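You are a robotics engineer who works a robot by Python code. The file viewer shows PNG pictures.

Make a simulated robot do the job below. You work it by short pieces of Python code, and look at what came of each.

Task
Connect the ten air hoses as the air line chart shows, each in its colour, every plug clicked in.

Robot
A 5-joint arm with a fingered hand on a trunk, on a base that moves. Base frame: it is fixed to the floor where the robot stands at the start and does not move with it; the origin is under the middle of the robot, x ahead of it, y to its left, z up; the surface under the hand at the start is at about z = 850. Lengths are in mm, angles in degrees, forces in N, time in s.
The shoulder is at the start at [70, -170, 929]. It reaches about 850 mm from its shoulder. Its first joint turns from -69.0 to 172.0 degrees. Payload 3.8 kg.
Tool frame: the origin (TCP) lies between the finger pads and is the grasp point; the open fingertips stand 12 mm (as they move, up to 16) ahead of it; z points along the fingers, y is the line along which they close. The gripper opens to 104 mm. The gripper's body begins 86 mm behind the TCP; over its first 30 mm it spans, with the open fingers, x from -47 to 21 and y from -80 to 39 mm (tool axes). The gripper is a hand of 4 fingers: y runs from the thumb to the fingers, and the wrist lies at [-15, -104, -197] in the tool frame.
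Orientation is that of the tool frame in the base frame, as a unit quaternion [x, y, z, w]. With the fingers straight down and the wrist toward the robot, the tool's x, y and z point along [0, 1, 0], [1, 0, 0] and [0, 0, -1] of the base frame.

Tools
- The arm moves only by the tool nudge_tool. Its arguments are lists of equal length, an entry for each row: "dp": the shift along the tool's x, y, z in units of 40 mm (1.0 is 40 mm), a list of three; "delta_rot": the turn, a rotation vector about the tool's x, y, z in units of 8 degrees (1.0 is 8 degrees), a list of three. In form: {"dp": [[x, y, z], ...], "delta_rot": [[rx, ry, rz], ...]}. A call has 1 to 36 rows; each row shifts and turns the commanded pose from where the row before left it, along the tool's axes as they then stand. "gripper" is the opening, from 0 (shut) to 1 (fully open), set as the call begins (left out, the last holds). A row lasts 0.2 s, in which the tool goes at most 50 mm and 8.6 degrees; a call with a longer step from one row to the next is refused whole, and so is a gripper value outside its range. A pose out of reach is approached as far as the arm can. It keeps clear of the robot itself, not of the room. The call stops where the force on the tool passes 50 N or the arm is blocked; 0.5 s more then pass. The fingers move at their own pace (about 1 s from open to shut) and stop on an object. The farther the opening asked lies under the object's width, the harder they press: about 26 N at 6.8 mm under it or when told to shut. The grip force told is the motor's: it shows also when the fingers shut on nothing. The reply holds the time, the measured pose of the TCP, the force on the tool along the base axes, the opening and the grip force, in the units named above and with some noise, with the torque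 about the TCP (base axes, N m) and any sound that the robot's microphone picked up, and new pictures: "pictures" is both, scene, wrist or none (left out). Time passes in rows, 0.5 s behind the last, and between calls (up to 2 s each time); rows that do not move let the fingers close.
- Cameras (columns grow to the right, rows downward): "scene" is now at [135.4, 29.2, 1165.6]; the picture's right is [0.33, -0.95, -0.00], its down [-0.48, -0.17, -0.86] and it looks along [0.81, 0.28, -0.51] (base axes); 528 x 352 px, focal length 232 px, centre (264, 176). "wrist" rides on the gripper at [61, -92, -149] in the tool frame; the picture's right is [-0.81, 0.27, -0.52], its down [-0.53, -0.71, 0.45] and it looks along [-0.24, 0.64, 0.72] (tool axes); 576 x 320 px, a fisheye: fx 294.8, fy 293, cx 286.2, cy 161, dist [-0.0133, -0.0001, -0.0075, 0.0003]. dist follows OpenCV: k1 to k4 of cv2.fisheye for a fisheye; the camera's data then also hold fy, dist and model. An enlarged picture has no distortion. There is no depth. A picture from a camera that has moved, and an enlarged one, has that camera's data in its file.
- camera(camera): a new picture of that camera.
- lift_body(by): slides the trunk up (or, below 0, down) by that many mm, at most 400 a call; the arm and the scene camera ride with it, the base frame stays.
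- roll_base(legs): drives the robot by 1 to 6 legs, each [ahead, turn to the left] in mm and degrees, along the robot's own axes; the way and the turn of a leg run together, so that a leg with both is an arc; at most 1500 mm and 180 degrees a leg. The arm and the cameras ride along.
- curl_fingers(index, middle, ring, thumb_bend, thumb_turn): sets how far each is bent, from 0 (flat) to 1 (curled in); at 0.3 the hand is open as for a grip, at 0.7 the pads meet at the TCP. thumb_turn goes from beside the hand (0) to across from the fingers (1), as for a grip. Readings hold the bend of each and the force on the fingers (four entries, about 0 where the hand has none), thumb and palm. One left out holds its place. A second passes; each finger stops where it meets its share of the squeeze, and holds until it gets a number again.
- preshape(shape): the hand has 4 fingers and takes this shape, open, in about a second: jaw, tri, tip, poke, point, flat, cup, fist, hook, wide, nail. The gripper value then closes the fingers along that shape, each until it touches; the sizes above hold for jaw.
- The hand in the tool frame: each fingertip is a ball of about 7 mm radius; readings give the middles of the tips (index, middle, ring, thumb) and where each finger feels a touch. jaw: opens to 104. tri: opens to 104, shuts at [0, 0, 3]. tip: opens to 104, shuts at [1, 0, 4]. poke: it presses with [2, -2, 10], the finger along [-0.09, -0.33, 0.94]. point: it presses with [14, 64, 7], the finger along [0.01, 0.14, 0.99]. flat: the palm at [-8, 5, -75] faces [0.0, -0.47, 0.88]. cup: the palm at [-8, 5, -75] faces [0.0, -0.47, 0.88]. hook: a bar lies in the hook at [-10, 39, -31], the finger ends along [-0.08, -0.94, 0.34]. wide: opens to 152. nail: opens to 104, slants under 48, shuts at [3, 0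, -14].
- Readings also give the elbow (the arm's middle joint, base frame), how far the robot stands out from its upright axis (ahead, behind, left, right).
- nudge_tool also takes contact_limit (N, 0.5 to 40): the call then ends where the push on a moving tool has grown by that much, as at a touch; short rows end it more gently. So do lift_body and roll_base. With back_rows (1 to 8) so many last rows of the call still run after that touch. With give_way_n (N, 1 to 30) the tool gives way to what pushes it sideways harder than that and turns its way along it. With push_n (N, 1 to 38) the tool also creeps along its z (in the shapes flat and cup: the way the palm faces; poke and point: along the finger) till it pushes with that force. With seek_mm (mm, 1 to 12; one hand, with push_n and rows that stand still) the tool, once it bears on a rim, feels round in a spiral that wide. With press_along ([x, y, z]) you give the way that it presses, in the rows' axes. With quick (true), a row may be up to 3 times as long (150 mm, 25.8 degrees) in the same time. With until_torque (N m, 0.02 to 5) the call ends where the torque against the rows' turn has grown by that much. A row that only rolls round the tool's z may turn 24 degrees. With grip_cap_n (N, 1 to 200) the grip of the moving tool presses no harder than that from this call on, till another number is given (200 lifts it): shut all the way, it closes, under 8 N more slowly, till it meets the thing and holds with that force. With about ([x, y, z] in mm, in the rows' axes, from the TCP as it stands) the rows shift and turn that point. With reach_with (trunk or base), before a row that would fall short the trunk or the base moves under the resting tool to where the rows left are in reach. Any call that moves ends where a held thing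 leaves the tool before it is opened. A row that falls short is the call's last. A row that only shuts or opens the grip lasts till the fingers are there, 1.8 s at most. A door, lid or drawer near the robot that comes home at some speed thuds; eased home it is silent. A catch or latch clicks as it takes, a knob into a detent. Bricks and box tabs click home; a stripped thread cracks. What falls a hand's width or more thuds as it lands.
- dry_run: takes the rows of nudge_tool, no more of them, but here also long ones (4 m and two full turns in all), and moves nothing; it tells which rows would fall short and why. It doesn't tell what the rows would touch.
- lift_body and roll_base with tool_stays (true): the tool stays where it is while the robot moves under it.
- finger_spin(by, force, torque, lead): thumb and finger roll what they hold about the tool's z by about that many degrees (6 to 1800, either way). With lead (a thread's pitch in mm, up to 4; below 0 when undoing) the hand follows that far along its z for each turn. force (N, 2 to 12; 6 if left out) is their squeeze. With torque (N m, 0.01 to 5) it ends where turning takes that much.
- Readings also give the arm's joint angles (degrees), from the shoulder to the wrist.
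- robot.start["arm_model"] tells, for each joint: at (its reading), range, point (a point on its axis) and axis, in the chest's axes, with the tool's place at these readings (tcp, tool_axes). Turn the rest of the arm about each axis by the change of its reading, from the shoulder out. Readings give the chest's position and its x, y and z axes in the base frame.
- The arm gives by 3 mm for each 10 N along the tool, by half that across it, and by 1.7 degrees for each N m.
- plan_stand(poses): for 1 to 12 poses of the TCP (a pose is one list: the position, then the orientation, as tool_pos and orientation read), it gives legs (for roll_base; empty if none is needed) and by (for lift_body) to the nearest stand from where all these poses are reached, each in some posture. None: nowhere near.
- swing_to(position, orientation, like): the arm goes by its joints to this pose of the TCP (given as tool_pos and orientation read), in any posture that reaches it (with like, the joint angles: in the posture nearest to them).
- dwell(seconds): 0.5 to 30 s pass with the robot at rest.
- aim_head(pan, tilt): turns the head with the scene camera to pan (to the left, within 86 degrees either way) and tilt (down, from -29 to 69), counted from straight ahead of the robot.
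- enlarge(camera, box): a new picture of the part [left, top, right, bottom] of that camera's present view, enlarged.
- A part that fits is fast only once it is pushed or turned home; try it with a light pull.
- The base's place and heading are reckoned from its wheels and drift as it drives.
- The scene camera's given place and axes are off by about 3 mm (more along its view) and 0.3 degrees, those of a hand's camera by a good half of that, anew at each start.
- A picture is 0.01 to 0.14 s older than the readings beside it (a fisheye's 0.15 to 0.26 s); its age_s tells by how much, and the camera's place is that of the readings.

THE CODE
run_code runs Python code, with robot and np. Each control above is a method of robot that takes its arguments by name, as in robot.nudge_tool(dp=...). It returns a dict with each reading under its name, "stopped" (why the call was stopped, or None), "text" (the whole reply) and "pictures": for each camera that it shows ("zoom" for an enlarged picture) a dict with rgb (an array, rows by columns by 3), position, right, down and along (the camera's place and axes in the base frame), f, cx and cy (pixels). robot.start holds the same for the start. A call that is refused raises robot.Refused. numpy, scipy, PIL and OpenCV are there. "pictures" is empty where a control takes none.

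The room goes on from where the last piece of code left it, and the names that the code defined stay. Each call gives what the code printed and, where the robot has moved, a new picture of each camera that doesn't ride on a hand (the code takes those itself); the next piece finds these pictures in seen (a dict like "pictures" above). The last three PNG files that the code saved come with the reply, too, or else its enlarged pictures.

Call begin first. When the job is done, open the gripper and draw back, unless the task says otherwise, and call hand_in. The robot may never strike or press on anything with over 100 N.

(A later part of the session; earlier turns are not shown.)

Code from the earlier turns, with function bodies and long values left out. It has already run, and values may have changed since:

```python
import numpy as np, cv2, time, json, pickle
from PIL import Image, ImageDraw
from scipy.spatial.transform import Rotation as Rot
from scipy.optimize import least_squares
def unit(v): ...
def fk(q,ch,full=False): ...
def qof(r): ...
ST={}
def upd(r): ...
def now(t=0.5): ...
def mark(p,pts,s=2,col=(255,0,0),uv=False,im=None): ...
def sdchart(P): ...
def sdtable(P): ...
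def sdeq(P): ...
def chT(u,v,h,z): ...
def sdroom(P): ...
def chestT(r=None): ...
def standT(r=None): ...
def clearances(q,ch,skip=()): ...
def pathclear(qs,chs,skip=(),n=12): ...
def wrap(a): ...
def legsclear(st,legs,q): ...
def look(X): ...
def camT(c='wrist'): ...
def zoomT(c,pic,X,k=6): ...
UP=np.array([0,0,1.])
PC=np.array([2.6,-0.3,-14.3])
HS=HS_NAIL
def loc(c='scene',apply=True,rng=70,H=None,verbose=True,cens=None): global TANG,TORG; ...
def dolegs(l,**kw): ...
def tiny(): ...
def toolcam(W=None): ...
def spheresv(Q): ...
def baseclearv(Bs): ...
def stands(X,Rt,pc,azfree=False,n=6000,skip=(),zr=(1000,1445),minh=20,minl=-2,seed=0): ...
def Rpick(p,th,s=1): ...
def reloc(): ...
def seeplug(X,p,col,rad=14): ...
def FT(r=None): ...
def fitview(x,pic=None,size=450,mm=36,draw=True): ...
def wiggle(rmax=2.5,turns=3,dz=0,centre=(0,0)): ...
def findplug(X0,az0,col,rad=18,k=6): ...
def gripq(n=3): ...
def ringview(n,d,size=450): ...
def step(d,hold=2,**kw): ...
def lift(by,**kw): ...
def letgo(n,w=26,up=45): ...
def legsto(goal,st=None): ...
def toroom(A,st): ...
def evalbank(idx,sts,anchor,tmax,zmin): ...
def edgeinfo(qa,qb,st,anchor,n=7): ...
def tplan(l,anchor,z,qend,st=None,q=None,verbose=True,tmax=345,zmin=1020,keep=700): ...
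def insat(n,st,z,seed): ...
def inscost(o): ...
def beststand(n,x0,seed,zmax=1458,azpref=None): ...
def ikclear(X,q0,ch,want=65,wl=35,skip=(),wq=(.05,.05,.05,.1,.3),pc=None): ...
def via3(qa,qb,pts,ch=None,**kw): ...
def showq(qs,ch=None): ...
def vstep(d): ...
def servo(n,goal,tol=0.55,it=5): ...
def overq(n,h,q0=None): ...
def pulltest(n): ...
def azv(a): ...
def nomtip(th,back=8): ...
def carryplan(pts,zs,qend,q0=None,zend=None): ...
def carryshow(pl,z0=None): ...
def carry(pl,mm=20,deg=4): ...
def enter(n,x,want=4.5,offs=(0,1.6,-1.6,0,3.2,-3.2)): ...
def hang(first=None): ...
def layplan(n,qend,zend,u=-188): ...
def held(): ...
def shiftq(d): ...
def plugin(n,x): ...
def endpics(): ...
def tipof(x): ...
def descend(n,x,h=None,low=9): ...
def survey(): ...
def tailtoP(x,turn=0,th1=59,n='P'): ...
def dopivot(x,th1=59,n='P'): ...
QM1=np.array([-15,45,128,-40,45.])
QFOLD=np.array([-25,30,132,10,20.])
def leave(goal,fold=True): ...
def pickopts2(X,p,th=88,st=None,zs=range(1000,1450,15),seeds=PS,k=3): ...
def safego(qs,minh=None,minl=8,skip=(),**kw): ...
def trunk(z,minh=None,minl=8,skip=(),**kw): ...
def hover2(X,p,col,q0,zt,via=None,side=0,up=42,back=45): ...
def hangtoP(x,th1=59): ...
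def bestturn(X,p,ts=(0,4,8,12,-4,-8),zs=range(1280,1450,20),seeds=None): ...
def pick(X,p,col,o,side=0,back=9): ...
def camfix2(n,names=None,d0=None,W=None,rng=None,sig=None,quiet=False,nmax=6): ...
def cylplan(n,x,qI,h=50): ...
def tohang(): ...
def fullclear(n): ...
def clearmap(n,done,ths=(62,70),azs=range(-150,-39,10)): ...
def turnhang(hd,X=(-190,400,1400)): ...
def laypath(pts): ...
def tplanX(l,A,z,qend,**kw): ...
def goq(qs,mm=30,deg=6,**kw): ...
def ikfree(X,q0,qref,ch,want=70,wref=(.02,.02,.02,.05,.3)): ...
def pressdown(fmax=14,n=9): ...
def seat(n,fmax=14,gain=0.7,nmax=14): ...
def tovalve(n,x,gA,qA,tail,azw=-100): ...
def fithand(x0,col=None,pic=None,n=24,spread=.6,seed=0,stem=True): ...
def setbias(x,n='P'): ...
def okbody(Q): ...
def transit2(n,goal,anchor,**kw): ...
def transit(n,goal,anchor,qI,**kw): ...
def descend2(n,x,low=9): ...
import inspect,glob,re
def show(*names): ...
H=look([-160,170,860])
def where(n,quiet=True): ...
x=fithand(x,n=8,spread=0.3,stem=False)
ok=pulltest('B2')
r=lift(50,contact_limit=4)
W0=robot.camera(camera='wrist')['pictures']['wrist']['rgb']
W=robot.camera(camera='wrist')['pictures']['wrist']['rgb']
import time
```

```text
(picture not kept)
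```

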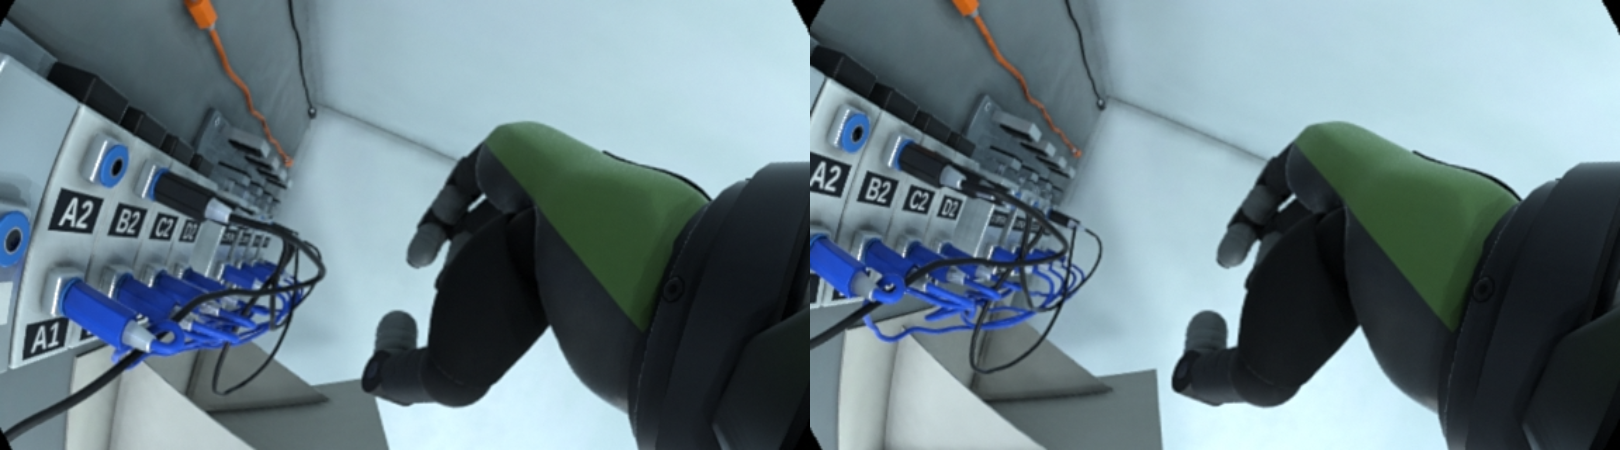

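```python
tiny()
np.set_printoptions(suppress=True,linewidth=200)
for u,az in ((215,90),(215,105),(215,120),(225,120),(235,135),(154,90)):
    Xc=np.array([u,-102 if u>200 else -83,856.]); p=azv(az); T=stands(Xc+2*UP-8*p,Rpick(p,88),PC,minh=5,n=9000); print(u,az,len(T)); print(T[:3].round(1))
```

```text
215 90 76
[[-514.6  -63.4   87.5 1382.7  -60.    59.6   53.6   -7.7  137.6   26.2    6.2   52.     2.1    2.7]
 [-533.9  -14.    84.1 1365.6  -58.8   60.5   46.5    0.4  134.8   26.2    6.2   77.5    2.1    2.7]
 [-493.3   18.8   75.9 1399.3  -52.3   58.7   53.8   -6.2  123.2   26.2    6.2   54.     2.1    2.7]]
215 105 75
[[-536.2 -125.5   90.2 1373.   -53.1   59.8   43.3    5.   123.9   25.2    6.2   68.4    2.2   17.7]
 [-517.9  -95.5   86.5 1396.   -48.8   57.2   44.     4.1  116.5   25.2    6.2   57.1    2.2   17.7]
 [-481.3    8.2   71.3 1404.   -46.2   58.7   52.8    2.6  104.2   25.2    6.2   52.6    2.2   17.7]]
215 120 45
[[-485.2   36.4   67.  1367.1  -48.    64.2   49.4   18.5   94.3   22.9    6.2   67.2    2.6   32.7]
 [-475.    63.5   64.5 1367.1  -48.    64.2   49.4   20.    92.3   22.9    6.2   63.6    2.6   32.7]
 [-517.9 -209.1   90.9 1370.7  -50.6   62.9   48.4    6.5  113.5   22.9    6.2   46.8    2.6   32.7]]
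225 120 41
[[-475.2   36.4   67.  1367.1  -48.    64.2   49.4   18.5   94.3   12.9    6.2   57.2    4.4   32.7]
 [-465.    63.5   64.5 1367.1  -48.    64.2   49.4   20.    92.3   12.9    6.2   53.6    4.4   32.7]
 [-540.  -195.7   90.6 1335.7  -53.2   66.4   42.4   13.8  117.5   12.9    6.2   70.3    4.5   32.7]]
235 135 0
[]
154 90 121
[[-530.1  -35.2   78.2 1397.8  -56.9   62.    68.8  -20.2  130.2   62.4    6.2   85.6    0.3    2.7]
 [-516.5  -62.1   81.8 1420.6  -53.1   56.7   67.2  -22.2  127.    63.8    6.2   64.6    0.3    2.7]
 [-524.1    4.6   73.2 1404.9  -52.9   60.5   67.2  -18.   122.6   54.9    6.2   91.     0.3    2.7]]
at 3686 s; hardest press of base, trunk or arm so far: 42 N; pictures: t.png
```

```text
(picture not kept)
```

```python
tiny()
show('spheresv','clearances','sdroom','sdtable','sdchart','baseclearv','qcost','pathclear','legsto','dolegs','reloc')
for k in ('HS','HSP','HAND','SPH'):
    if k in globals(): print(k,np.round(globals()[k],1))
print(PC,QFOLD,QM1)
```

```text
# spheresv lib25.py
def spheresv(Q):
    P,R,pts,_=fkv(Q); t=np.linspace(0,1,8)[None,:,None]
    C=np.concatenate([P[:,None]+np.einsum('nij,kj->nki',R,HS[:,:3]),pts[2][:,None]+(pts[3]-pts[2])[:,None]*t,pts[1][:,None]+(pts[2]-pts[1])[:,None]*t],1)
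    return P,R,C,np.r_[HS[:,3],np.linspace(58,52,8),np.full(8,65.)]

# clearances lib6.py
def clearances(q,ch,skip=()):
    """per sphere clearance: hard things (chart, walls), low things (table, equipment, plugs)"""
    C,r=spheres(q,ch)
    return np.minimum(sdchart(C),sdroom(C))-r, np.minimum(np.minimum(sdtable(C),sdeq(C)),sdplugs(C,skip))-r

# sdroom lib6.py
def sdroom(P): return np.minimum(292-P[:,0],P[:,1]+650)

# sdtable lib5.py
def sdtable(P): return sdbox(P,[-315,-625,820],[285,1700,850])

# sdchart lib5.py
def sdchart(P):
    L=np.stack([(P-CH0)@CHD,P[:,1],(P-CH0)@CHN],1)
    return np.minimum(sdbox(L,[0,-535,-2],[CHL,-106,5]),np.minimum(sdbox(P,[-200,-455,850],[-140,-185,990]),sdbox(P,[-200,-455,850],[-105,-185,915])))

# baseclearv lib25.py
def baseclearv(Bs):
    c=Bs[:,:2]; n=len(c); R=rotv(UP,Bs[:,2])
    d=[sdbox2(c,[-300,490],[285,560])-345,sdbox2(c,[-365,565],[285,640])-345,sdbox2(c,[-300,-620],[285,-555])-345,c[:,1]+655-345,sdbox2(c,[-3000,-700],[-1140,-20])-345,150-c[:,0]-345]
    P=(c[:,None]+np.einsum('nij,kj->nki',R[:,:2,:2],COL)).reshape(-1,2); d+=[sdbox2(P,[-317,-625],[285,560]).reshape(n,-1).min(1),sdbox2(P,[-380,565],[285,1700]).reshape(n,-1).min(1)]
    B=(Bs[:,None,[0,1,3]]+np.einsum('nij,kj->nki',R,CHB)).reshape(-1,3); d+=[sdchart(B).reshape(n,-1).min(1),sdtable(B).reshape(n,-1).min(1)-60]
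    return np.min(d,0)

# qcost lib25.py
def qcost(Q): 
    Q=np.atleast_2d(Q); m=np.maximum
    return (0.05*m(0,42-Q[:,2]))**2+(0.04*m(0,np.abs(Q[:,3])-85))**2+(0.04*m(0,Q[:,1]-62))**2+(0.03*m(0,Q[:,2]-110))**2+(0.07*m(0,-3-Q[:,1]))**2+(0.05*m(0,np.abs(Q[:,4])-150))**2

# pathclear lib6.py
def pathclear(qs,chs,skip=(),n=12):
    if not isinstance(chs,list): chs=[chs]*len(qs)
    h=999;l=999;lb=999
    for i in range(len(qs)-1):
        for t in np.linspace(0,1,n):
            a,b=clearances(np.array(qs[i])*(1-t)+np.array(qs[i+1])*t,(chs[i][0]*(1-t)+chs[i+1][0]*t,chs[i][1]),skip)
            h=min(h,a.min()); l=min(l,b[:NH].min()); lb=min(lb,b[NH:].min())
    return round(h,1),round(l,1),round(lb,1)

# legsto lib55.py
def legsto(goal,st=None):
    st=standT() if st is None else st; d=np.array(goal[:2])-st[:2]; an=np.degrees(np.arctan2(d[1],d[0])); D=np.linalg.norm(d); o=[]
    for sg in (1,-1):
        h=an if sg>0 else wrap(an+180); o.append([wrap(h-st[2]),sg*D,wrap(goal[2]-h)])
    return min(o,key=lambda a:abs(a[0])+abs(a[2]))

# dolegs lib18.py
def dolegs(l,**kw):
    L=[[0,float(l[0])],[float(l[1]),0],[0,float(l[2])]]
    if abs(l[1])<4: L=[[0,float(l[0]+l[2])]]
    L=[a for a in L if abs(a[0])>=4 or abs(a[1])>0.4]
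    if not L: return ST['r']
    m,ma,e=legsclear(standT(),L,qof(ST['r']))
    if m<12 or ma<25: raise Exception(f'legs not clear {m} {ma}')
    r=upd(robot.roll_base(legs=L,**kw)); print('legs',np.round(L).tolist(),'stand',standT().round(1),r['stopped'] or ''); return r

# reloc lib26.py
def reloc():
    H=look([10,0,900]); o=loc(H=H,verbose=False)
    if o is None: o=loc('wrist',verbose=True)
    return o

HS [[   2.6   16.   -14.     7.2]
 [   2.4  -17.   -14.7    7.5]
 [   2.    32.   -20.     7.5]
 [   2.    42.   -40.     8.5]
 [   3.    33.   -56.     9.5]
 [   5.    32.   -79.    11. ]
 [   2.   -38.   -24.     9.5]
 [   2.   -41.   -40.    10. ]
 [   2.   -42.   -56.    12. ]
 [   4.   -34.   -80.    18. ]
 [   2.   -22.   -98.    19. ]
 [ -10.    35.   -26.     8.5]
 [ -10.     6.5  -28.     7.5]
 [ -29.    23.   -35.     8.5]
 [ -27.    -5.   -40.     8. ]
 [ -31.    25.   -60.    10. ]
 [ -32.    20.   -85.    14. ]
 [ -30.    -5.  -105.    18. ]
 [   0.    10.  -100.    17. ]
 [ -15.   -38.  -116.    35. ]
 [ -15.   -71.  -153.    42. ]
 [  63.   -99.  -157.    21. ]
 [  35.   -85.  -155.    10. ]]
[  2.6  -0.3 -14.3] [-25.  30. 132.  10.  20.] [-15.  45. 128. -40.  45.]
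at 3686 s; hardest press of base, trunk or arm so far: 42 N; pictures: t.png
```

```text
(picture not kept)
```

```python
tiny()
code='''
HSN=HS.copy() if 'HSN' not in globals() else HSN
HSPT=HSN.copy(); HSPT[0]=[14,63,0,7.5]; HSPT[2]=[14,60,-22,9]; HSPT[3]=[13.5,57,-45,10]; HSPT[4]=[13,54,-65,11]; HSPT[5]=[12,46,-85,14]; HSPT[1]=[8,-5,-30,16]; HSPT[6]=[10,-30,-35,16]
TIPP=np.array([14,63,0.]); FDIR=unit(np.array([0.01,0.14,0.99]))
def sweepq(T,st,z,q0,wall=24,low=16):
    ch=chT(*st[:3],z); lo=np.array([-58,-2,25,-100,-160]); hi=np.array([150,78,130,100,160.])
    def f(y):
        P,R=fk(y,ch); a,b=clearances(y,ch); fd=R@FDIR
        return np.r_[P+R@TIPP-T,0.25*np.maximum(0,np.r_[0,wall,14,wall-4,np.full(len(a)-4,wall+8)]-a),0.3*np.maximum(0,np.r_[0,low,9,np.full(len(b)-3,low)]-b),3*(fd[0]-0.35),0.01*(y-q0)]
    s=least_squares(f,np.clip(q0,lo+.1,hi-.1),bounds=(lo,hi),max_nfev=60); P,R=fk(s.x,ch); a,b=clearances(s.x,ch)
    return s.cost,s.x,np.linalg.norm(P+R@TIPP-T),a[1:].min(),b[1:].min(),R@FDIR
'''
open('lib85.py','w').write(code); exec(code)
HS[:]=HSPT
Ta=np.array([275,-108,859.]); rng=np.random.default_rng(0)
for st in ([-493,19,76],[-500,20,45],[-500,20,20],[-520,100,30]):
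    L=[]
    for z in (1200,1260,1320,1380,1440):
        if baseclearv(np.array([[*st,z]],float))[0]<30: continue
        for q0 in ([-50,59,54,-6,123],[0,30,70,-30,60],[30,15,60,-50,25],[-20,40,60,10,-30],[40,10,50,10,-60],[-30,50,70,-60,120]):
            o=sweepq(Ta,np.array(st,float),z,np.array(q0,float)); L.append((o[0],z)+o[1:])
    L.sort(key=lambda a:a[0]); print(st)
    for o in L[:3]: print('  %.2f z%d'%o[:2],o[2].round(),'e %.1f hard %.0f low %.0f'%o[3:6],o[6].round(2))
HS[:]=HSN
```

```text
[-493, 19, 76]
  0.79 z1440 [ -41.   53.   38.   19. -138.] e 0.0 hard 20 low 11 [ 0.53  0.69 -0.5 ]
  0.87 z1440 [ -38.   51.   31.   26. -144.] e 0.0 hard 19 low 11 [ 0.49  0.73 -0.48]
  0.88 z1380 [ -45.   58.   25.   48. -131.] e 0.1 hard 16 low 9 [ 0.38  0.83 -0.41]
[-500, 20, 45]
  0.83 z1440 [ 27.  32.  34. -56. 122.] e 0.1 hard 16 low 20 [ 0.37  0.17 -0.91]
  54.87 z1440 [ 19.  37.  45. -53. -11.] e 3.4 hard 14 low 16 [ 0.12 -0.66 -0.75]
  54.90 z1440 [ 19.  37.  45. -53. -11.] e 3.4 hard 14 low 16 [ 0.12 -0.65 -0.75]
[-500, 20, 20]
  11.92 z1440 [ 40.  17.  25. -31. -28.] e 1.6 hard 14 low 19 [ 0.22 -0.39 -0.89]
  11.97 z1440 [ 40.  17.  25. -31. -28.] e 1.6 hard 14 low 19 [ 0.22 -0.39 -0.89]
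  12.33 z1440 [ 40.  17.  25. -31. -28.] e 1.6 hard 14 low 19 [ 0.22 -0.39 -0.89]
[-520, 100, 30]
  0.32 z1440 [ 33.  27.  25. -32.  92.] e 0.0 hard 16 low 18 [ 0.39  0.27 -0.88]
  4.69 z1440 [ 32.  30.  25. -26. -24.] e 0.9 hard 15 low 18 [ 0.27 -0.53 -0.8 ]
  4.78 z1440 [ 32.  30.  25. -26. -24.] e 0.9 hard 15 low 18 [ 0.27 -0.53 -0.8 ]
at 3686 s; hardest press of base, trunk or arm so far: 42 N; pictures: t.png
```

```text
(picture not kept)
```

```python
tiny()
Xc=np.array([213,-102,856.]); p=azv(97); T=stands(Xc+2*UP-8*p,Rpick(p,88),PC,minh=5,n=20000); T=T[(T[:,12]<3.2)]; print(len(T)); print(T[np.argsort(T[:,2])][:14].round(1))
HS[:]=HSPT
for st in ([-485,40,25],[-485,40,35],[-485,40,45],[-485,40,55],[-485,40,65]):
    L=[]
    for z in (1320,1380,1440):
        bc=baseclearv(np.array([[*st,z]],float))[0]
        if bc<30: continue
        for q0 in ([33,27,25,-32,92],[0,40,50,-50,120],[-20,50,50,-30,150]):
            o=sweepq(Ta,np.array(st,float),z,np.array(q0,float)); L.append((o[0],z)+o[1:]+(bc,))
    L.sort(key=lambda a:a[0]); print(st)
    for o in L[:2]: print('  %.2f z%d'%o[:2],o[2].round(),'e %.1f hard %.0f low %.0f'%o[3:6],o[6].round(2),round(o[7]))
HS[:]=HSN
```

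```text
155
[[-416.6  119.1   44.4 1331.9  -54.5   79.9   84.3  -14.7  111.6   27.4    6.2   43.8    2.5    9.7]
 [-433.9  112.8   48.3 1340.6  -54.1   77.1   79.   -11.7  111.9   27.4    6.2   55.2    2.3    9.7]
 [-402.7   42.    49.8 1340.9  -54.7   77.6   92.9  -26.3  113.7   27.4    6.2   32.4    3.1    9.7]
 [-413.9   74.2   50.9 1359.   -52.4   72.2   84.1  -18.8  108.8   27.4    6.2   40.5    2.3    9.7]
 [-465.    88.1   53.7 1339.3  -55.4   76.9   73.7   -9.2  116.5   27.4    6.2   83.3    2.3    9.7]
 [-435.7   28.9   54.  1339.9  -56.5   79.1   86.8  -22.2  119.2   27.4    6.2   53.1    2.4    9.7]
 [-469.7  111.9   54.3 1343.6  -54.2   74.3   68.1   -4.2  114.1   27.4    6.2   69.4    2.2    9.7]
 [-467.7   66.3   54.7 1336.1  -56.5   78.6   76.1  -11.9  119.3   27.4    6.2   83.2    2.4    9.7]
 [-464.6  121.4   56.6 1363.   -51.6   68.6   63.    -1.2  109.8   27.4    6.2   58.7    2.     9.7]
 [-512.    97.8   56.7 1313.9  -57.7   79.8   62.8    0.5  122.6   27.4    6.2  100.8    2.4    9.7]
 [-426.   108.7   56.9 1408.1  -46.    59.6   64.3   -5.1   99.8   27.4    6.2   35.1    2.5    9.7]
 [-529.3  170.9   57.4 1289.   -56.2   76.5   45.8   17.   119.5   27.4    6.2   48.     2.3    9.7]
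 [-492.9  129.4   57.8 1339.4  -53.8   71.9   57.6    4.2  114.6   27.4    6.2   63.9    2.1    9.7]
 [-436.8   47.8   57.8 1376.4  -51.4   67.7   77.   -16.   109.9   27.4    6.2   43.4    2.1    9.7]]
[-485, 40, 25]
  0.12 z1440 [ 39.  18.  30. -50. 109.] e 0.1 hard 16 low 19 [ 0.38  0.35 -0.86] 142
  52.16 z1440 [ 35.  22.  35. -46. -27.] e 3.5 hard 14 low 18 [ 0.1  -0.49 -0.87] 142
[-485, 40, 35]
  4.18 z1440 [ 31.  26.  36. -57. 113.] e 0.3 hard 15 low 20 [ 0.32  0.24 -0.92] 142
  76.33 z1440 [ 27.  30.  42. -54. -18.] e 4.3 hard 12 low 17 [ 0.05 -0.58 -0.81] 142
[-485, 40, 45]
  3.00 z1440 [ 22.  33.  40. -60. 122.] e 0.3 hard 15 low 21 [ 0.34  0.12 -0.93] 129
  3.07 z1440 [ 22.  33.  40. -60. 122.] e 0.3 hard 15 low 21 [ 0.33  0.12 -0.94] 129
[-485, 40, 55]
  0.03 z1440 [ 11.  39.  42. -60. 133.] e 0.0 hard 16 low 18 [ 0.39  0.   -0.92] 100
  0.17 z1440 [ 12.  39.  41. -61. 133.] e 0.0 hard 16 low 18 [ 0.39  0.   -0.92] 100
[-485, 40, 65]
  0.10 z1440 [-27.  49.  59. -36. 137.] e 0.1 hard 16 low 15 [ 0.38  0.14 -0.91] 72
  0.17 z1440 [  8.  42.  31. -59. 138.] e 0.2 hard 16 low 15 [ 0.38 -0.14 -0.91] 72
at 3686 s; hardest press of base, trunk or arm so far: 42 N; pictures: t.png
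```

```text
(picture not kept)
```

```python
tiny()
gK=[-472,80,56]; print(legsto(gK))
leave(gK)
H=look([150,-100,870]); z=zoomT('scene',H,[150,-100,870],2.0)['rgb']
X,p,sc=findplug([258,-102,856],90,'k')
Image.fromarray(np.hstack([cv2.resize(z,(900,600)),cv2.resize(ST['pv'],(600,600))])).save('a.png')
```

```text
[np.float64(65.28862724258053), np.float64(-185.54533663963593), np.float64(-73.83468202067434)]
Traceback (most recent call last):
  File "code309", line 3, in <module>
    leave(gK)
    ~~~~~^^^^
Exception: legs not clear -6.882086358635718 193.70750882085974
at 3695 s; hardest press of base, trunk or arm so far: 42 N; pictures: scene, t.png
```

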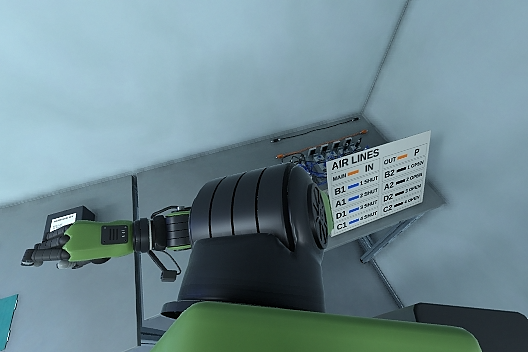

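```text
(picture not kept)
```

```python
tiny()
st=standT(); d=np.array(gK[:2])-st[:2]; an=np.degrees(np.arctan2(d[1],d[0])); D=np.linalg.norm(d)
L=[[0,wrap(an-st[2])],[D,0],[0,wrap(gK[2]-an)]]; print(np.round(L),legsclear(st,L,qof(ST['r'])))
def leavef(goal):
    st=standT(); d=np.array(goal[:2])-st[:2]; an=np.degrees(np.arctan2(d[1],d[0])); D=np.linalg.norm(d)
    dolegs([wrap(an-st[2])*1.02,D*0.5,0]); H=look([10,0,900]); loc(H=H,verbose=False)
    st=standT(); d=np.array(goal[:2])-st[:2]; an=np.degrees(np.arctan2(d[1],d[0])); l=[wrap(an-st[2]),np.linalg.norm(d),wrap(goal[2]-an)]
    if abs(l[0])>12: l=[0,d@azv(st[2])[:2],wrap(goal[2]-st[2])]
    dolegs(l); reloc(); print(standT().round(1))
leavef(gK)
H=look([150,-100,870]); z=zoomT('scene',H,[150,-100,870],2.0)['rgb']
X,p,sc=findplug([258,-102,856],90,'k')
Image.fromarray(np.hstack([cv2.resize(z,(900,600)),cv2.resize(ST['pv'],(600,600))])).save('a.png')
```

```text
[[   0. -115.]
 [ 186.    0.]
 [   0.  106.]] (np.float64(49.89290315590756), np.float64(49.72160062687108), (np.float64(-472.00000000000006), np.float64(80.0), np.float64(56.0)))
legs [[0.0, -117.0], [93.0, 0.0]] stand [-537.5  150.7  -53.5 1472.6] 
legs [[0.0, 2.0], [98.0, 0.0], [0.0, 105.0]] stand [-472.5   81.2   57.4 1473.7] 
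loc: too few ['IN']
numpy/_core/fromnumeric.py:3860: RuntimeWarning: Mean of empty slice.
  return _methods._mean(a, axis=axis, dtype=dtype,
numpy/_core/_methods.py:144: RuntimeWarning: invalid value encountered in scalar divide
  ret = ret.dtype.type(ret / rcount)
loc: too few []
[-472.5   80.9   57.4 1473.7]
head sees [265. -68.] az 98 score 130
at 3714 s; hardest press of base, trunk or arm so far: 42 N; pictures: scene, t.png, a.png
```

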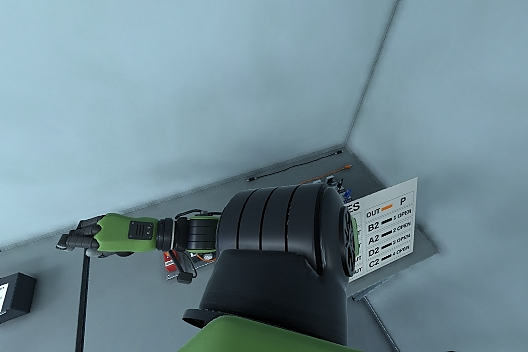

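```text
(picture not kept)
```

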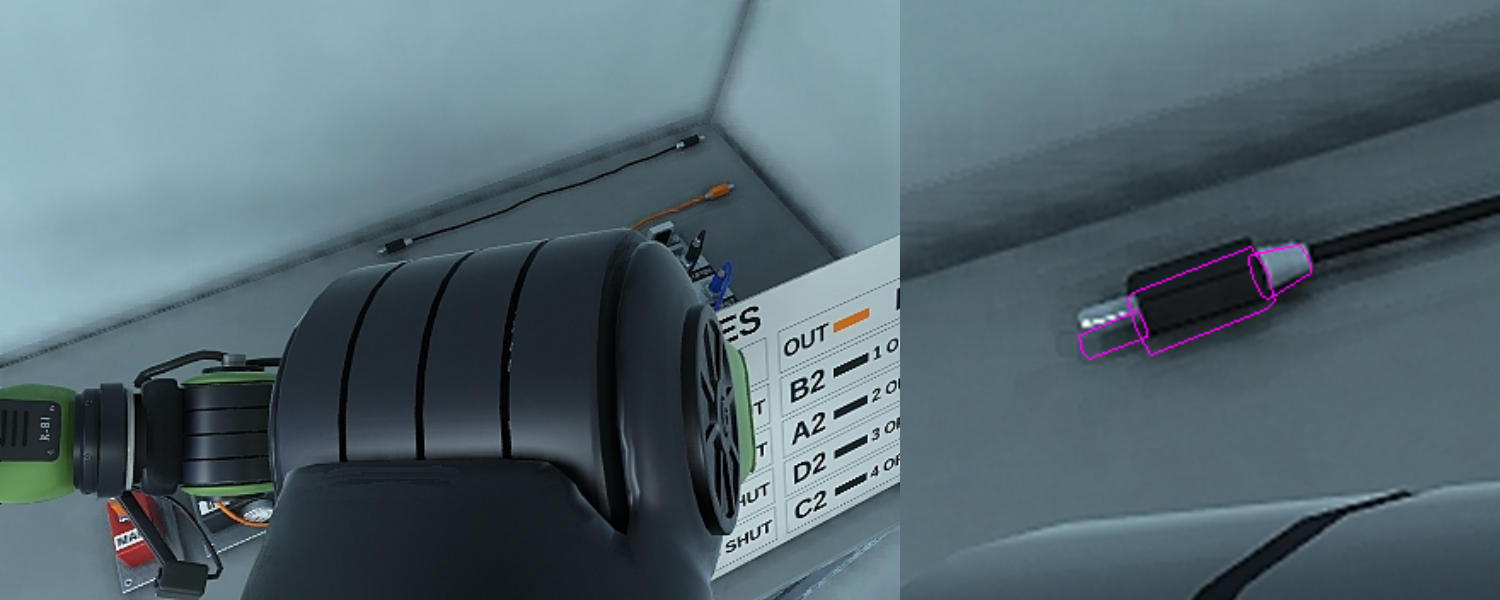

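```python
tiny()
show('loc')
st=standT(); ch=chestT(); rng=np.random.default_rng(0)
Q=rng.uniform([-55,10,60,-100,-20],[30,75,130,30,140],size=(6000,5)); P,R,C,r=spheresv(Q); Cw=toroom(C.reshape(-1,3),st).reshape(len(Q),-1,3)
hard=(np.minimum(sdchart(Cw.reshape(-1,3)),sdroom(Cw.reshape(-1,3))).reshape(len(Q),-1)-r).min(1); zmin=(Cw[:,:,2]-r).min(1)
cam=toroom(P+R@np.array([61,-92,-149.]),st); al=toroom(P+R@(np.array([61,-92,-149.])+np.array([-0.24,0.64,0.72])*100+np.array([0.81,-0.27,0.52])*40),st)-cam
tg=np.array([20,20,910.])-cam; dist=np.linalg.norm(tg,axis=1); cs=(tg*al).sum(1)/dist/np.linalg.norm(al,axis=1)
k=np.where((hard>90)&(zmin>1040)&(cs>0.93))[0]; k=k[np.argsort(dist[k])][:5]
for i in k: print(Q[i].round(),cam[i].round(),round(dist[i]),round(hard[i]),pathclear([qof(ST['r']),Q[i]],ch))
```

```text
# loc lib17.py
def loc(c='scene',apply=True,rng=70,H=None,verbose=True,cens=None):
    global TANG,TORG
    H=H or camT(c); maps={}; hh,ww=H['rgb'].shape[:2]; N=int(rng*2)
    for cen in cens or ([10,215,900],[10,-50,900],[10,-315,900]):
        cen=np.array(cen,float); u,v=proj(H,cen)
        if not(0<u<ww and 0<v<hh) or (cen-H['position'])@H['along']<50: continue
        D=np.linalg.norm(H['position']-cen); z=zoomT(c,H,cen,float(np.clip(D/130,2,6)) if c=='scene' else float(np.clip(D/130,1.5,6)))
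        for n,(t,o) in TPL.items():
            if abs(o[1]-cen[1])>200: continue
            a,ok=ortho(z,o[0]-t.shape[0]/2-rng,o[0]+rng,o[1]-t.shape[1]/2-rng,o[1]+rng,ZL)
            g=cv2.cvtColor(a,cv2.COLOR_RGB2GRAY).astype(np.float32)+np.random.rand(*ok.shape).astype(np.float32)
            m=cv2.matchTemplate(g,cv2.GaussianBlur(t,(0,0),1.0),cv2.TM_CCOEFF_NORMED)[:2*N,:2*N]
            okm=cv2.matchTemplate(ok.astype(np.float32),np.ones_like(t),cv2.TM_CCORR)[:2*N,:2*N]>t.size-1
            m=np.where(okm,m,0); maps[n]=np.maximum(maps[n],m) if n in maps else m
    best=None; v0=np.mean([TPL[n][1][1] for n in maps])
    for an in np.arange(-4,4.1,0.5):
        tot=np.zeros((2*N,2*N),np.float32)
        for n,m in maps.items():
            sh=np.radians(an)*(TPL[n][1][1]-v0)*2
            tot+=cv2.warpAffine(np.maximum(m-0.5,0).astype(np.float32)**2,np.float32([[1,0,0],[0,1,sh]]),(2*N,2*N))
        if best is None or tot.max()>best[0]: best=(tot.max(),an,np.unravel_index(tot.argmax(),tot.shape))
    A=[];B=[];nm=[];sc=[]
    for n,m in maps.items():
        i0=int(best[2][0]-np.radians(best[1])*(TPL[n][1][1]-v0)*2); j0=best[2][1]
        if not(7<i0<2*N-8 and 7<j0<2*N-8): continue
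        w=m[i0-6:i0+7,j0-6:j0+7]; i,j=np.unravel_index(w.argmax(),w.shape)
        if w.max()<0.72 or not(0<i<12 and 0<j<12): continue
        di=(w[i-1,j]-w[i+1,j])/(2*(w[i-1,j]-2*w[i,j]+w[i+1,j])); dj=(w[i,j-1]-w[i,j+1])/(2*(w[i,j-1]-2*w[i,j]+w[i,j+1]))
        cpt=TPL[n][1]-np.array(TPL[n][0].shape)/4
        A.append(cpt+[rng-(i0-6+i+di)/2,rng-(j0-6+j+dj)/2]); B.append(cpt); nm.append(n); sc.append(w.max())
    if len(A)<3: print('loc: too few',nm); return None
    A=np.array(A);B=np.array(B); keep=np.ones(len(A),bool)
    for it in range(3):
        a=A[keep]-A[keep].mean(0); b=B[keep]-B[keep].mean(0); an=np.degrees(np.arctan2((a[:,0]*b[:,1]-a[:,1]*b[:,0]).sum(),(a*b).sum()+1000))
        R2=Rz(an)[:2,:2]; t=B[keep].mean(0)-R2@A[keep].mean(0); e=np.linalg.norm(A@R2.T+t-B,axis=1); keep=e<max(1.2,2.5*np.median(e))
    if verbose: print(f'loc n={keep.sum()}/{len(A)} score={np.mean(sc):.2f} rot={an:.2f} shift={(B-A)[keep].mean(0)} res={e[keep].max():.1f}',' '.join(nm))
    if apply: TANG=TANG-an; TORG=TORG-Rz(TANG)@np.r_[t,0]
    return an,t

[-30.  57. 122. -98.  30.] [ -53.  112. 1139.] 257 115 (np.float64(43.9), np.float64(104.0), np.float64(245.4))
at 3714 s; hardest press of base, trunk or arm so far: 42 N; pictures: t.png
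```

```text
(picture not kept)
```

```python
tiny()
qv=Q[k[0]]; best=None
for i in range(200):
    qm=np.clip((qof(ST['r'])+qv)/2+rng.normal(size=5)*[10,10,4,20,10],[-55,5,60,-104,0],[60,75,133,30,100]); c=pathclear([qof(ST['r']),qm,qv],ch,n=6)
    if best is None or min(c[:2])>best[0]: best=(min(c[:2]),qm,c)
print(best)
if best[0]>75:
    safego([best[1],qv],mm=30); now(1); o=loc('wrist'); print(standT())
    H=look([10,0,900]); loc(H=H,apply=o is None); print(standT())
    W=robot.camera(camera='wrist')['pictures']['wrist']['rgb']; Image.fromarray(cv2.resize(W,(1152,640))).save('a.png')
```

```text
(np.float64(45.5), array([-31.13,  28.87, 123.87, -65.82,  29.69]), (np.float64(45.5), np.float64(50.8), np.float64(224.9)))
at 3714 s; hardest press of base, trunk or arm so far: 42 N; pictures: t.png
```

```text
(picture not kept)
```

```python
tiny()
q0=qof(ST['r']); st=standT()
def prof(qs,dh):
    Qp=np.vstack([a+np.linspace(0,1,6)[1:,None]*(b-a) for a,b in zip(qs[:-1],qs[1:])]); Qp=np.vstack([qs[0],Qp]); P,R,C,r=spheresv(Qp); Cw=toroom(C.reshape(-1,3),st+[0,0,dh,0])
    return (np.minimum(sdchart(Cw),sdroom(Cw)).reshape(len(Qp),-1)-r).min(1),(np.minimum(sdtable(Cw),sdeq(Cw)).reshape(len(Qp),-1)-r).min(1)
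best=None
for i in range(600):
    qm=np.clip((q0+qv)/2+rng.normal(size=5)*[12,14,4,25,15],[-55,3,60,-104,0],[60,75,133,30,100]); h,l=prof([q0,qm,qv],-2.4); c=np.minimum(h[1:],90).sum()+np.minimum(l,90).sum()+3*h[1:].min()
    if best is None or c>best[0]: best=(c,qm)
qm=best[1]; print(qm.round()); 
for dh in (0,-2.4): print([a.round() for a in prof([q0,qm,qv],dh)])
```

```text
[-55.  73. 131. -59.  39.]
[array([ 45.,  60.,  86., 107., 124., 135., 135., 135., 132., 125., 115.]), array([275., 270., 209., 153., 118., 115., 128., 144., 153., 162., 168.])]
[array([ 52.,  65.,  83., 101., 115., 124., 126., 127., 124., 119., 112.]), array([279., 268., 203., 150., 118., 123., 135., 144., 153., 161., 168.])]
at 3714 s; hardest press of base, trunk or arm so far: 42 N; pictures: t.png
```

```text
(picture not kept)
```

```python
tiny()
safego([qm,qv],mm=30); now(1); o=loc('wrist'); print(standT())
H=look([10,0,900]); loc(H=H,apply=o is None); print(standT())
W=robot.camera(camera='wrist')['pictures']['wrist']['rgb']; Image.fromarray(cv2.resize(W,(1152,640))).save('a.png')
```

```text
Traceback (most recent call last):
  File "code314", line 2, in <module>
    safego([qm,qv],mm=30); now(1); o=loc('wrist'); print(standT())
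                                     ~~~^^^^^^^^^
TypeError: 'numpy.ndarray' object is not callable
at 3720 s; hardest press of base, trunk or arm so far: 42 N; pictures: scene, t.png
```

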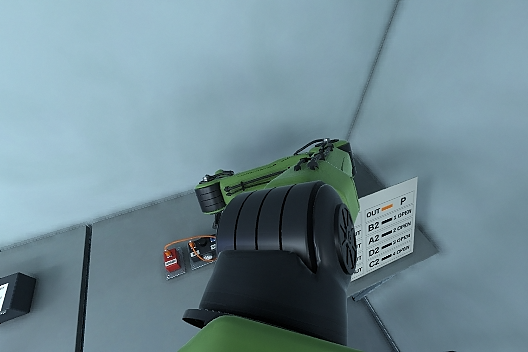

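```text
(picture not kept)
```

```python
tiny()
def restore():
    files=sorted(glob.glob('lib*.py'),key=lambda s:int(re.findall(r'\d+',s)[0]) if re.findall(r'\d+',s) else 0); D={}
    for f in files:
        for m in re.finditer(r'^def (\w+)\(.*?\n(?=^\S|\Z)',open(f).read()+'\n',re.S|re.M): D[m.group(1)]=m.group(0)
    for n,s in D.items():
        if not callable(globals().get(n)): exec(s,globals()); print('restored',n)
    return D
DEFS=restore(); print([n for n in ('prof','show','leavef','sweepq','restore') if n in DEFS])
o=loc('wrist'); print(standT())
H=look([10,0,900]); loc(H=H,apply=o is None); print(standT())
W=robot.camera(camera='wrist')['pictures']['wrist']['rgb']; Image.fromarray(cv2.resize(W,(1152,640))).save('a.png')
```

```text
restored cam
['show', 'sweepq']
loc n=8/8 score=0.85 rot=-2.80 shift=[ -6.04 -23.93] res=0.7 A1 B1 C1 D1 A2 B2 C2 1S
[-470.93   80.71   54.6  1472.2 ]
loc n=3/3 score=0.90 rot=-0.02 shift=[-1.33  1.79] res=0.6 MAIN IN OUT
[-470.94   80.61   54.6  1472.2 ]
at 3722 s; hardest press of base, trunk or arm so far: 42 N; pictures: scene, t.png, a.png
```

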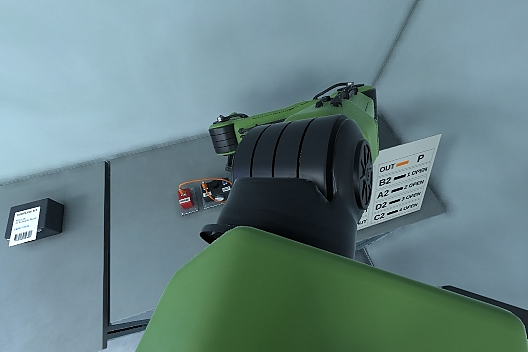

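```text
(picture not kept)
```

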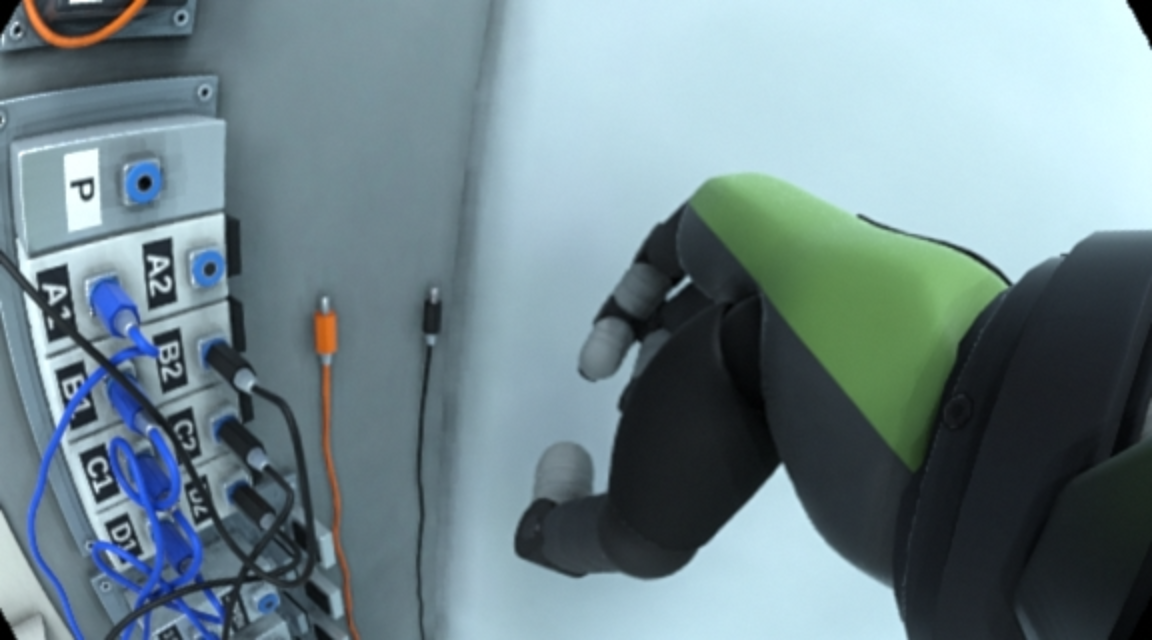

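```python
tiny()
defs=show; exec(DEFS['show'],globals())
X,p=seeplug(np.array([258,-102,856.1]),azv(90),'k'); pv=ST['pv']
Xo,po=seeplug(np.array([154,-83,856.1]),azv(90),'o')
r=upd(robot.preshape(shape='point')); r=now(); print(r['fingertips'],r['width'])
HS[:]=HSPT
Ta=np.array([X[0]+17,X[1]-6,859.]); st=standT(); L=[]
for z in (1400,1420,1440):
    for q0 in ([11,39,42,-60,133],[-27,49,59,-36,137],[33,27,25,-32,92]):
        o=sweepq(Ta,st,z,np.array(q0,float)); L.append((o[0],z)+o[1:])
L.sort(key=lambda a:a[0])
for o in L[:5]: print('  %.2f z%d'%o[:2],o[2].round(),'e %.1f hard %.0f low %.0f'%o[3:6],o[6].round(2))
W=camT(); P,R=toolcam(W); Image.fromarray(np.hstack([np.array(mark(W,[P+R@TIPP],2)),cv2.resize(pv,(640,640))])).save('a.png')
```

```text
plug [ 257.53 -102.65  856.1 ] az 82.1 score 181 off [ 0.21 -1.07  0.75]
plug [154.97 -83.88 856.1 ] az 88.8 score 177 off [ 0.21 -1.07  0.75]
[[14.2, 63.9, -0.2], [-8.7, -7.0, -57.3], [-24.8, -10.0, -61.9], [18.0, 30.8, -26.9]] 95.9
  0.01 z1440 [  7.  40.  44. -62. 134.] e 0.0 hard 17 low 17 [ 0.38 -0.06 -0.92]
  0.20 z1440 [  7.  40.  44. -62. 134.] e 0.0 hard 17 low 17 [ 0.38 -0.06 -0.92]
  0.56 z1400 [-35.  57.  70. -24. 131.] e 0.3 hard 16 low 15 [ 0.33  0.26 -0.91]
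  0.67 z1420 [  6.  41.  49. -68. 133.] e 0.1 hard 16 low 16 [ 0.36 -0.1  -0.93]
  0.88 z1420 [  6.  41.  49. -68. 133.] e 0.1 hard 16 low 16 [ 0.36 -0.1  -0.93]
at 3724 s; hardest press of base, trunk or arm so far: 42 N; pictures: scene, t.png, a.png
```

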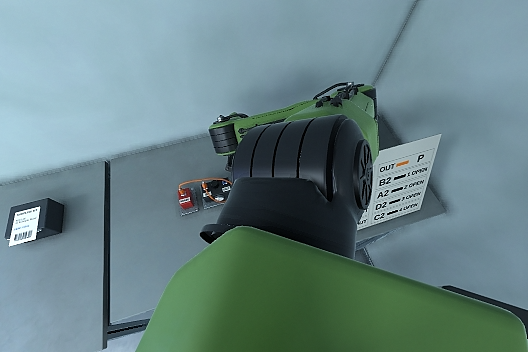

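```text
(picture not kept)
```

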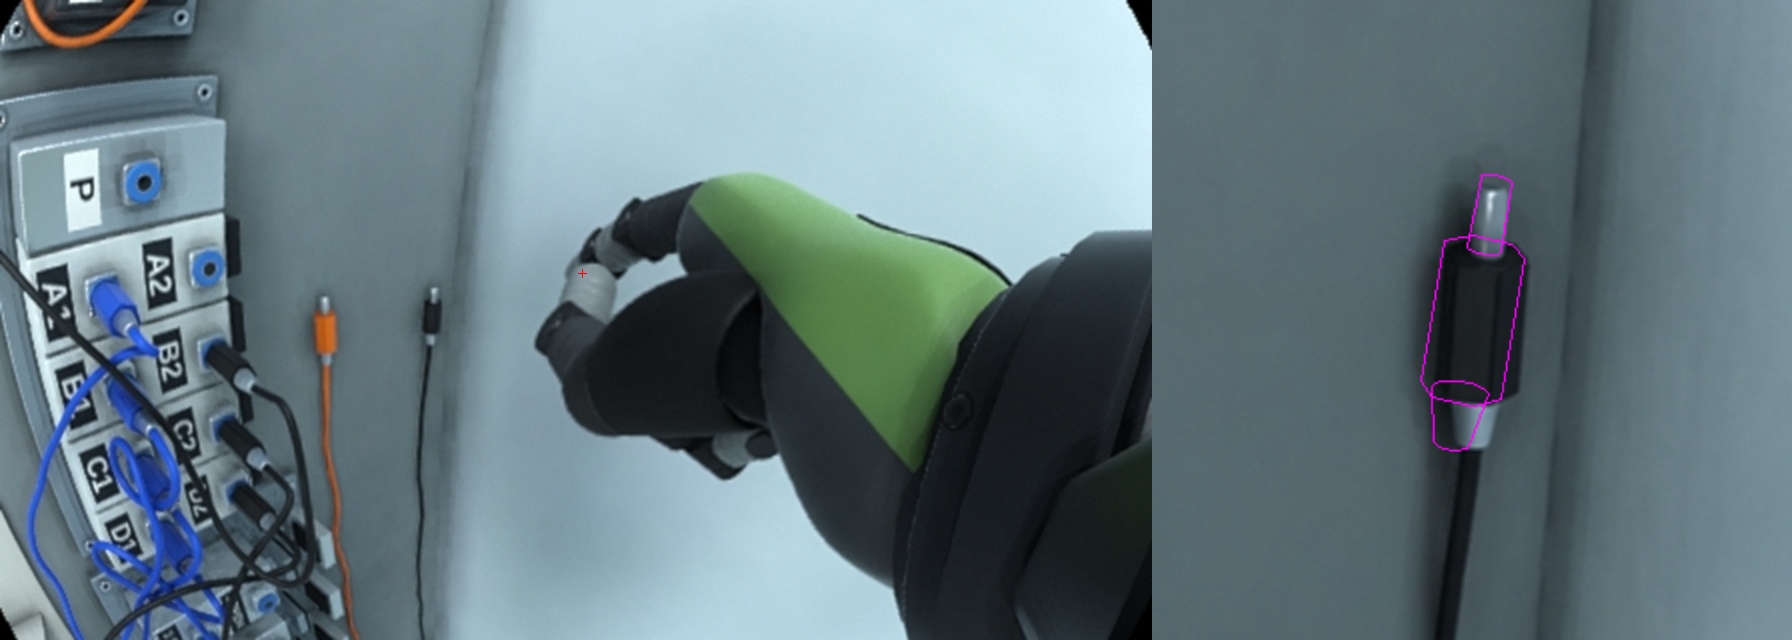

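```python
tiny()
HSPT[1]=[18,31,-27,9]; HSPT[6]=[16,5,-32,12]; HS[:]=HSPT
Ta=np.array([276.5,-110,858.5]); st=standT(); o=sweepq(Ta,st,1440,np.array([7,40,44,-62,134.])); qa=o[1]; print(o)
def tipq(T,q0,ch,Rt=None):
    Rt=fk(q0,ch)[1] if Rt is None else Rt
    def f(y):
        P,R=fk(y,ch); return np.r_[P+R@TIPP-T,0.3*np.degrees(Rot.from_matrix(R@Rt.T).as_rotvec())]
    return least_squares(f,q0).x
from scipy.spatial.transform import Rotation as Rot
trunk(1478); ch=chestT()
q1=tipq(np.array([215,-100,950.]),qa,ch); q0=qof(ST['r']); best=None
for i in range(500):
    qm=np.clip((q0+q1)/2+rng.normal(size=5)*[12,14,12,20,20],[-55,3,40,-104,0],[60,75,133,30,150]); h,l=prof([q0,qm,q1],0); c=np.minimum(h,80).sum()+np.minimum(l,110).sum()+3*h.min()
    if best is None or c>best[0]: best=(c,qm)
qm=best[1]; print(qm.round(),q1.round(),[a.round() for a in prof([q0,qm,q1],0)]); print(pathclear([q0,qm,q1],ch),pathclear([q1,qa],ch))
```

```text
(np.float64(1.25155313754238), array([  2.79,  40.81,  47.93, -60.02, 129.51]), np.float64(0.488763359266254), np.float64(14.832114702244382), np.float64(16.39383219577087), array([ 0.36, -0.05, -0.93]))
[ -50.   72.  113. -103.   78.] [-15.  44.  80. -80. 141.] [array([111., 115., 117., 118., 115., 110.,  91.,  77.,  69.,  66.,  46.]), array([148., 152., 160., 168., 175., 182., 164., 139., 121., 108.,  87.])]
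(np.float64(48.6), np.float64(80.6), np.float64(128.9)) (np.float64(10.3), np.float64(37.0), np.float64(110.3))
at 3724 s; hardest press of base, trunk or arm so far: 42 N; pictures: scene, t.png
```

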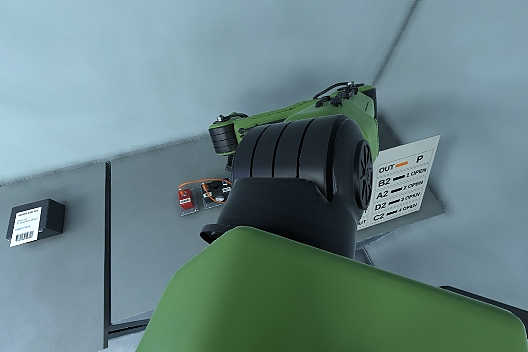

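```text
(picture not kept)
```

```python
tiny()
defs('goq')
safego([qm,q1],mm=25); now()
q2=tipq(np.array([250,-110,900.]),qa,ch); print(pathclear([q1,q2],ch)); safego(q2,minh=15,mm=12); now(1)
W=camT(); P,R=toolcam(W); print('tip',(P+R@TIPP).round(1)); X,p=seeplug(X,azv(88),'k')
Image.fromarray(np.hstack([np.array(mark(W,[P+R@TIPP,[292,-110,850],[285,-110,850],[292,-50,850],[292,-170,850],[285,-50,850],[285,-170,850]],2)),cv2.resize(ST['pv'],(640,640))])).save('a.png')
```

```text
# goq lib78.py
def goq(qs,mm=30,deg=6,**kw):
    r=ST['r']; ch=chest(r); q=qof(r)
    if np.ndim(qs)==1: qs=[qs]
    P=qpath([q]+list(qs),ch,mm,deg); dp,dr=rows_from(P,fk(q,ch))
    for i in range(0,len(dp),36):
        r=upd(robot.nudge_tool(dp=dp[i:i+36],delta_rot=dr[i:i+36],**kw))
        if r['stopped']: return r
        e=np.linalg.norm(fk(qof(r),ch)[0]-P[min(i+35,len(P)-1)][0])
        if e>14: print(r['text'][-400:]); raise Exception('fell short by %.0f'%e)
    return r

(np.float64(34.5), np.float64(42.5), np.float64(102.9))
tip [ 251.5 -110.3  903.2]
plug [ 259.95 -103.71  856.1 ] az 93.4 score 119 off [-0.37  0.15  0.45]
at 3733 s; hardest press of base, trunk or arm so far: 42 N; pictures: scene, t.png, a.png
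```

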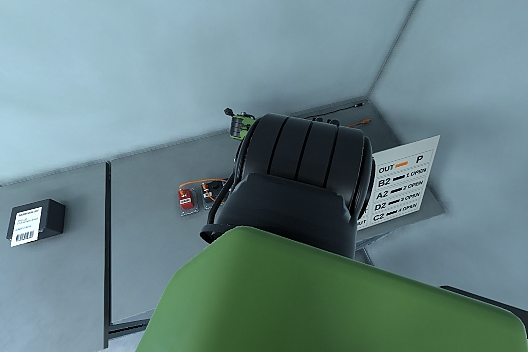

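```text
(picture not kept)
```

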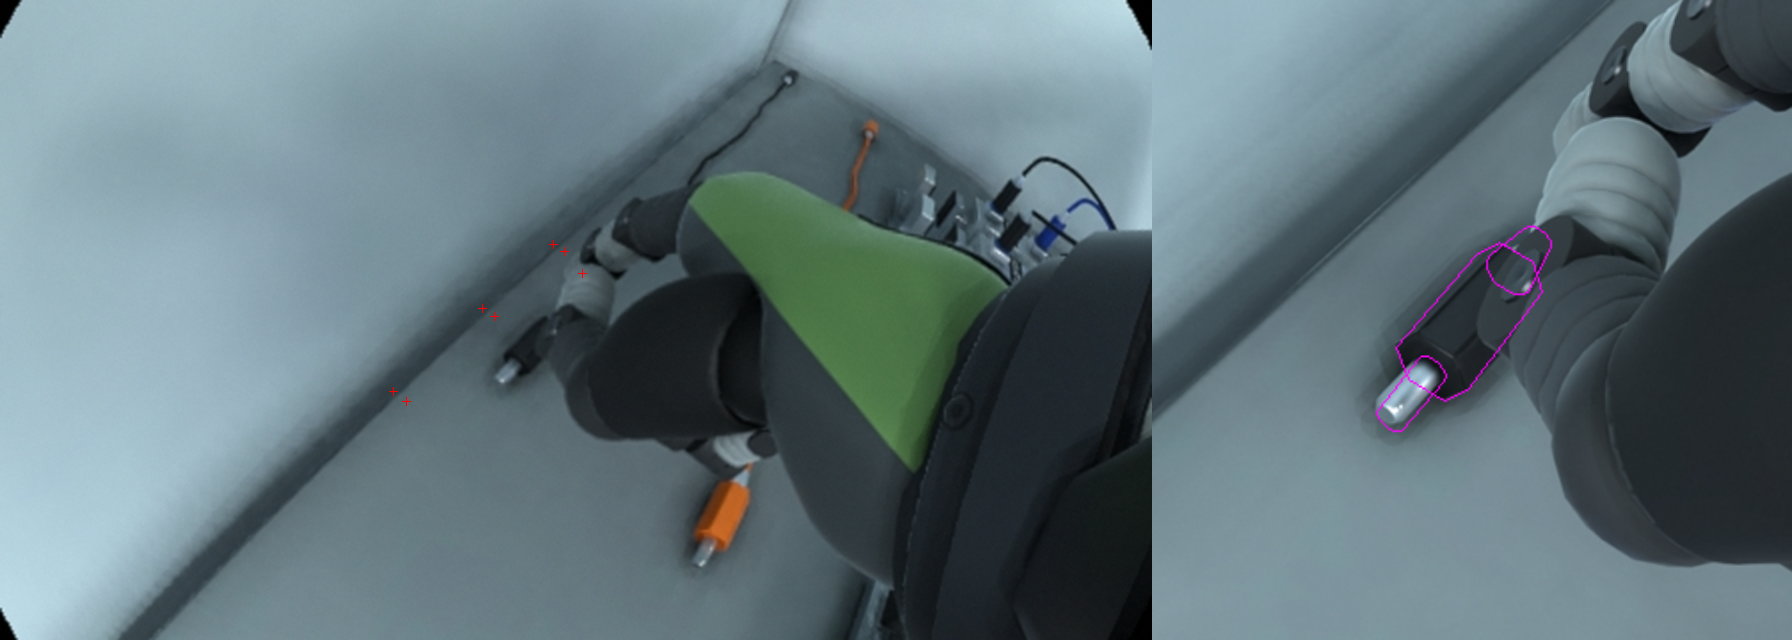

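```python
tiny()
q3=tipq(np.array([276.,-110,895.]),qa,ch); print(pathclear([qof(ST['r']),q3],ch)); r=safego(q3,minh=5,mm=6,contact_limit=3); now()
P,R=toolcam(); T=P+R@TIPP; print('tip',T.round(1),FT().round(1),r['stopped'])
if not r['stopped']:
    r=upd(robot.lift_body(by=float(859-T[2]),contact_limit=2.5)); s_=r['stopped']; r=now(); P,R=toolcam(); T=P+R@TIPP; print('tip',T.round(1),FT().round(1),s_,r['finger forces'])
W=camT(); Image.fromarray(np.hstack([np.array(mark(W,[T],2)),cv2.resize(zoomT('wrist',W,X,3.5)['rgb'],(1152,640))])).save('a.png')
```

```text
(np.float64(8.5), np.float64(37.5), np.float64(101.2))
tip [ 277.6 -108.4  896.3] [-0.   0.4  0.2] None
tip [ 276.2 -109.3  859.6] [ 0.1  0.3 -0.2] None [0.0, 0.0, 0.1, 0.0, 0.1, 0.0]
at 3738 s; hardest press of base, trunk or arm so far: 42 N; pictures: scene, t.png
```

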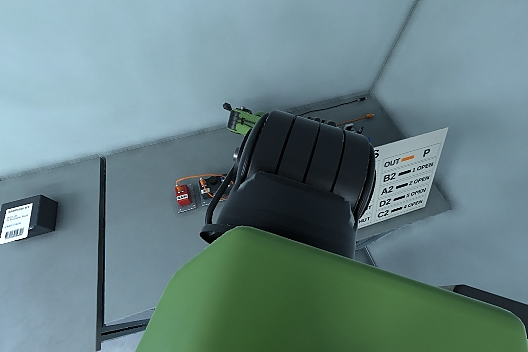

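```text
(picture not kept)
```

```python
tiny()
r=upd(robot.lift_body(by=-6,contact_limit=1.5)); s_=r['stopped']; r=now(); P,R=toolcam(); T=P+R@TIPP; print('tip',T.round(1),FT().round(1),s_,r['finger forces'])
upd(robot.lift_body(by=2.5)); r=now(); P,R=toolcam(); T=P+R@TIPP; print('tip',T.round(1),FT().round(1),r['finger forces'])
W=camT(); Image.fromarray(np.hstack([np.array(mark(W,[T],1)),cv2.resize(zoomT('wrist',W,X,3.5)['rgb'],(576,320))])).save('a.png')
```

```text
tip [ 278.2 -109.6  855.9] [0.  0.3 0.9] the force on the tool changed by as much as was asked; the commanded pose is now the measured one [0.9, 0.1, 0.0, 0.1, 0.1, 0.0]
tip [ 278.4 -110.2  856.9] [-0.1  0.1  0.3] [0.1, 0.1, 0.1, 0.0, 0.0, 0.0]
at 3741 s; hardest press of base, trunk or arm so far: 42 N; pictures: scene, t.png, a.png
```

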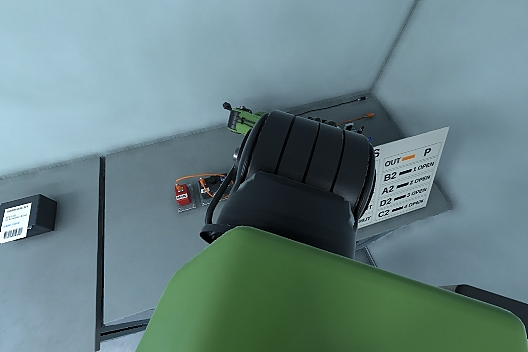

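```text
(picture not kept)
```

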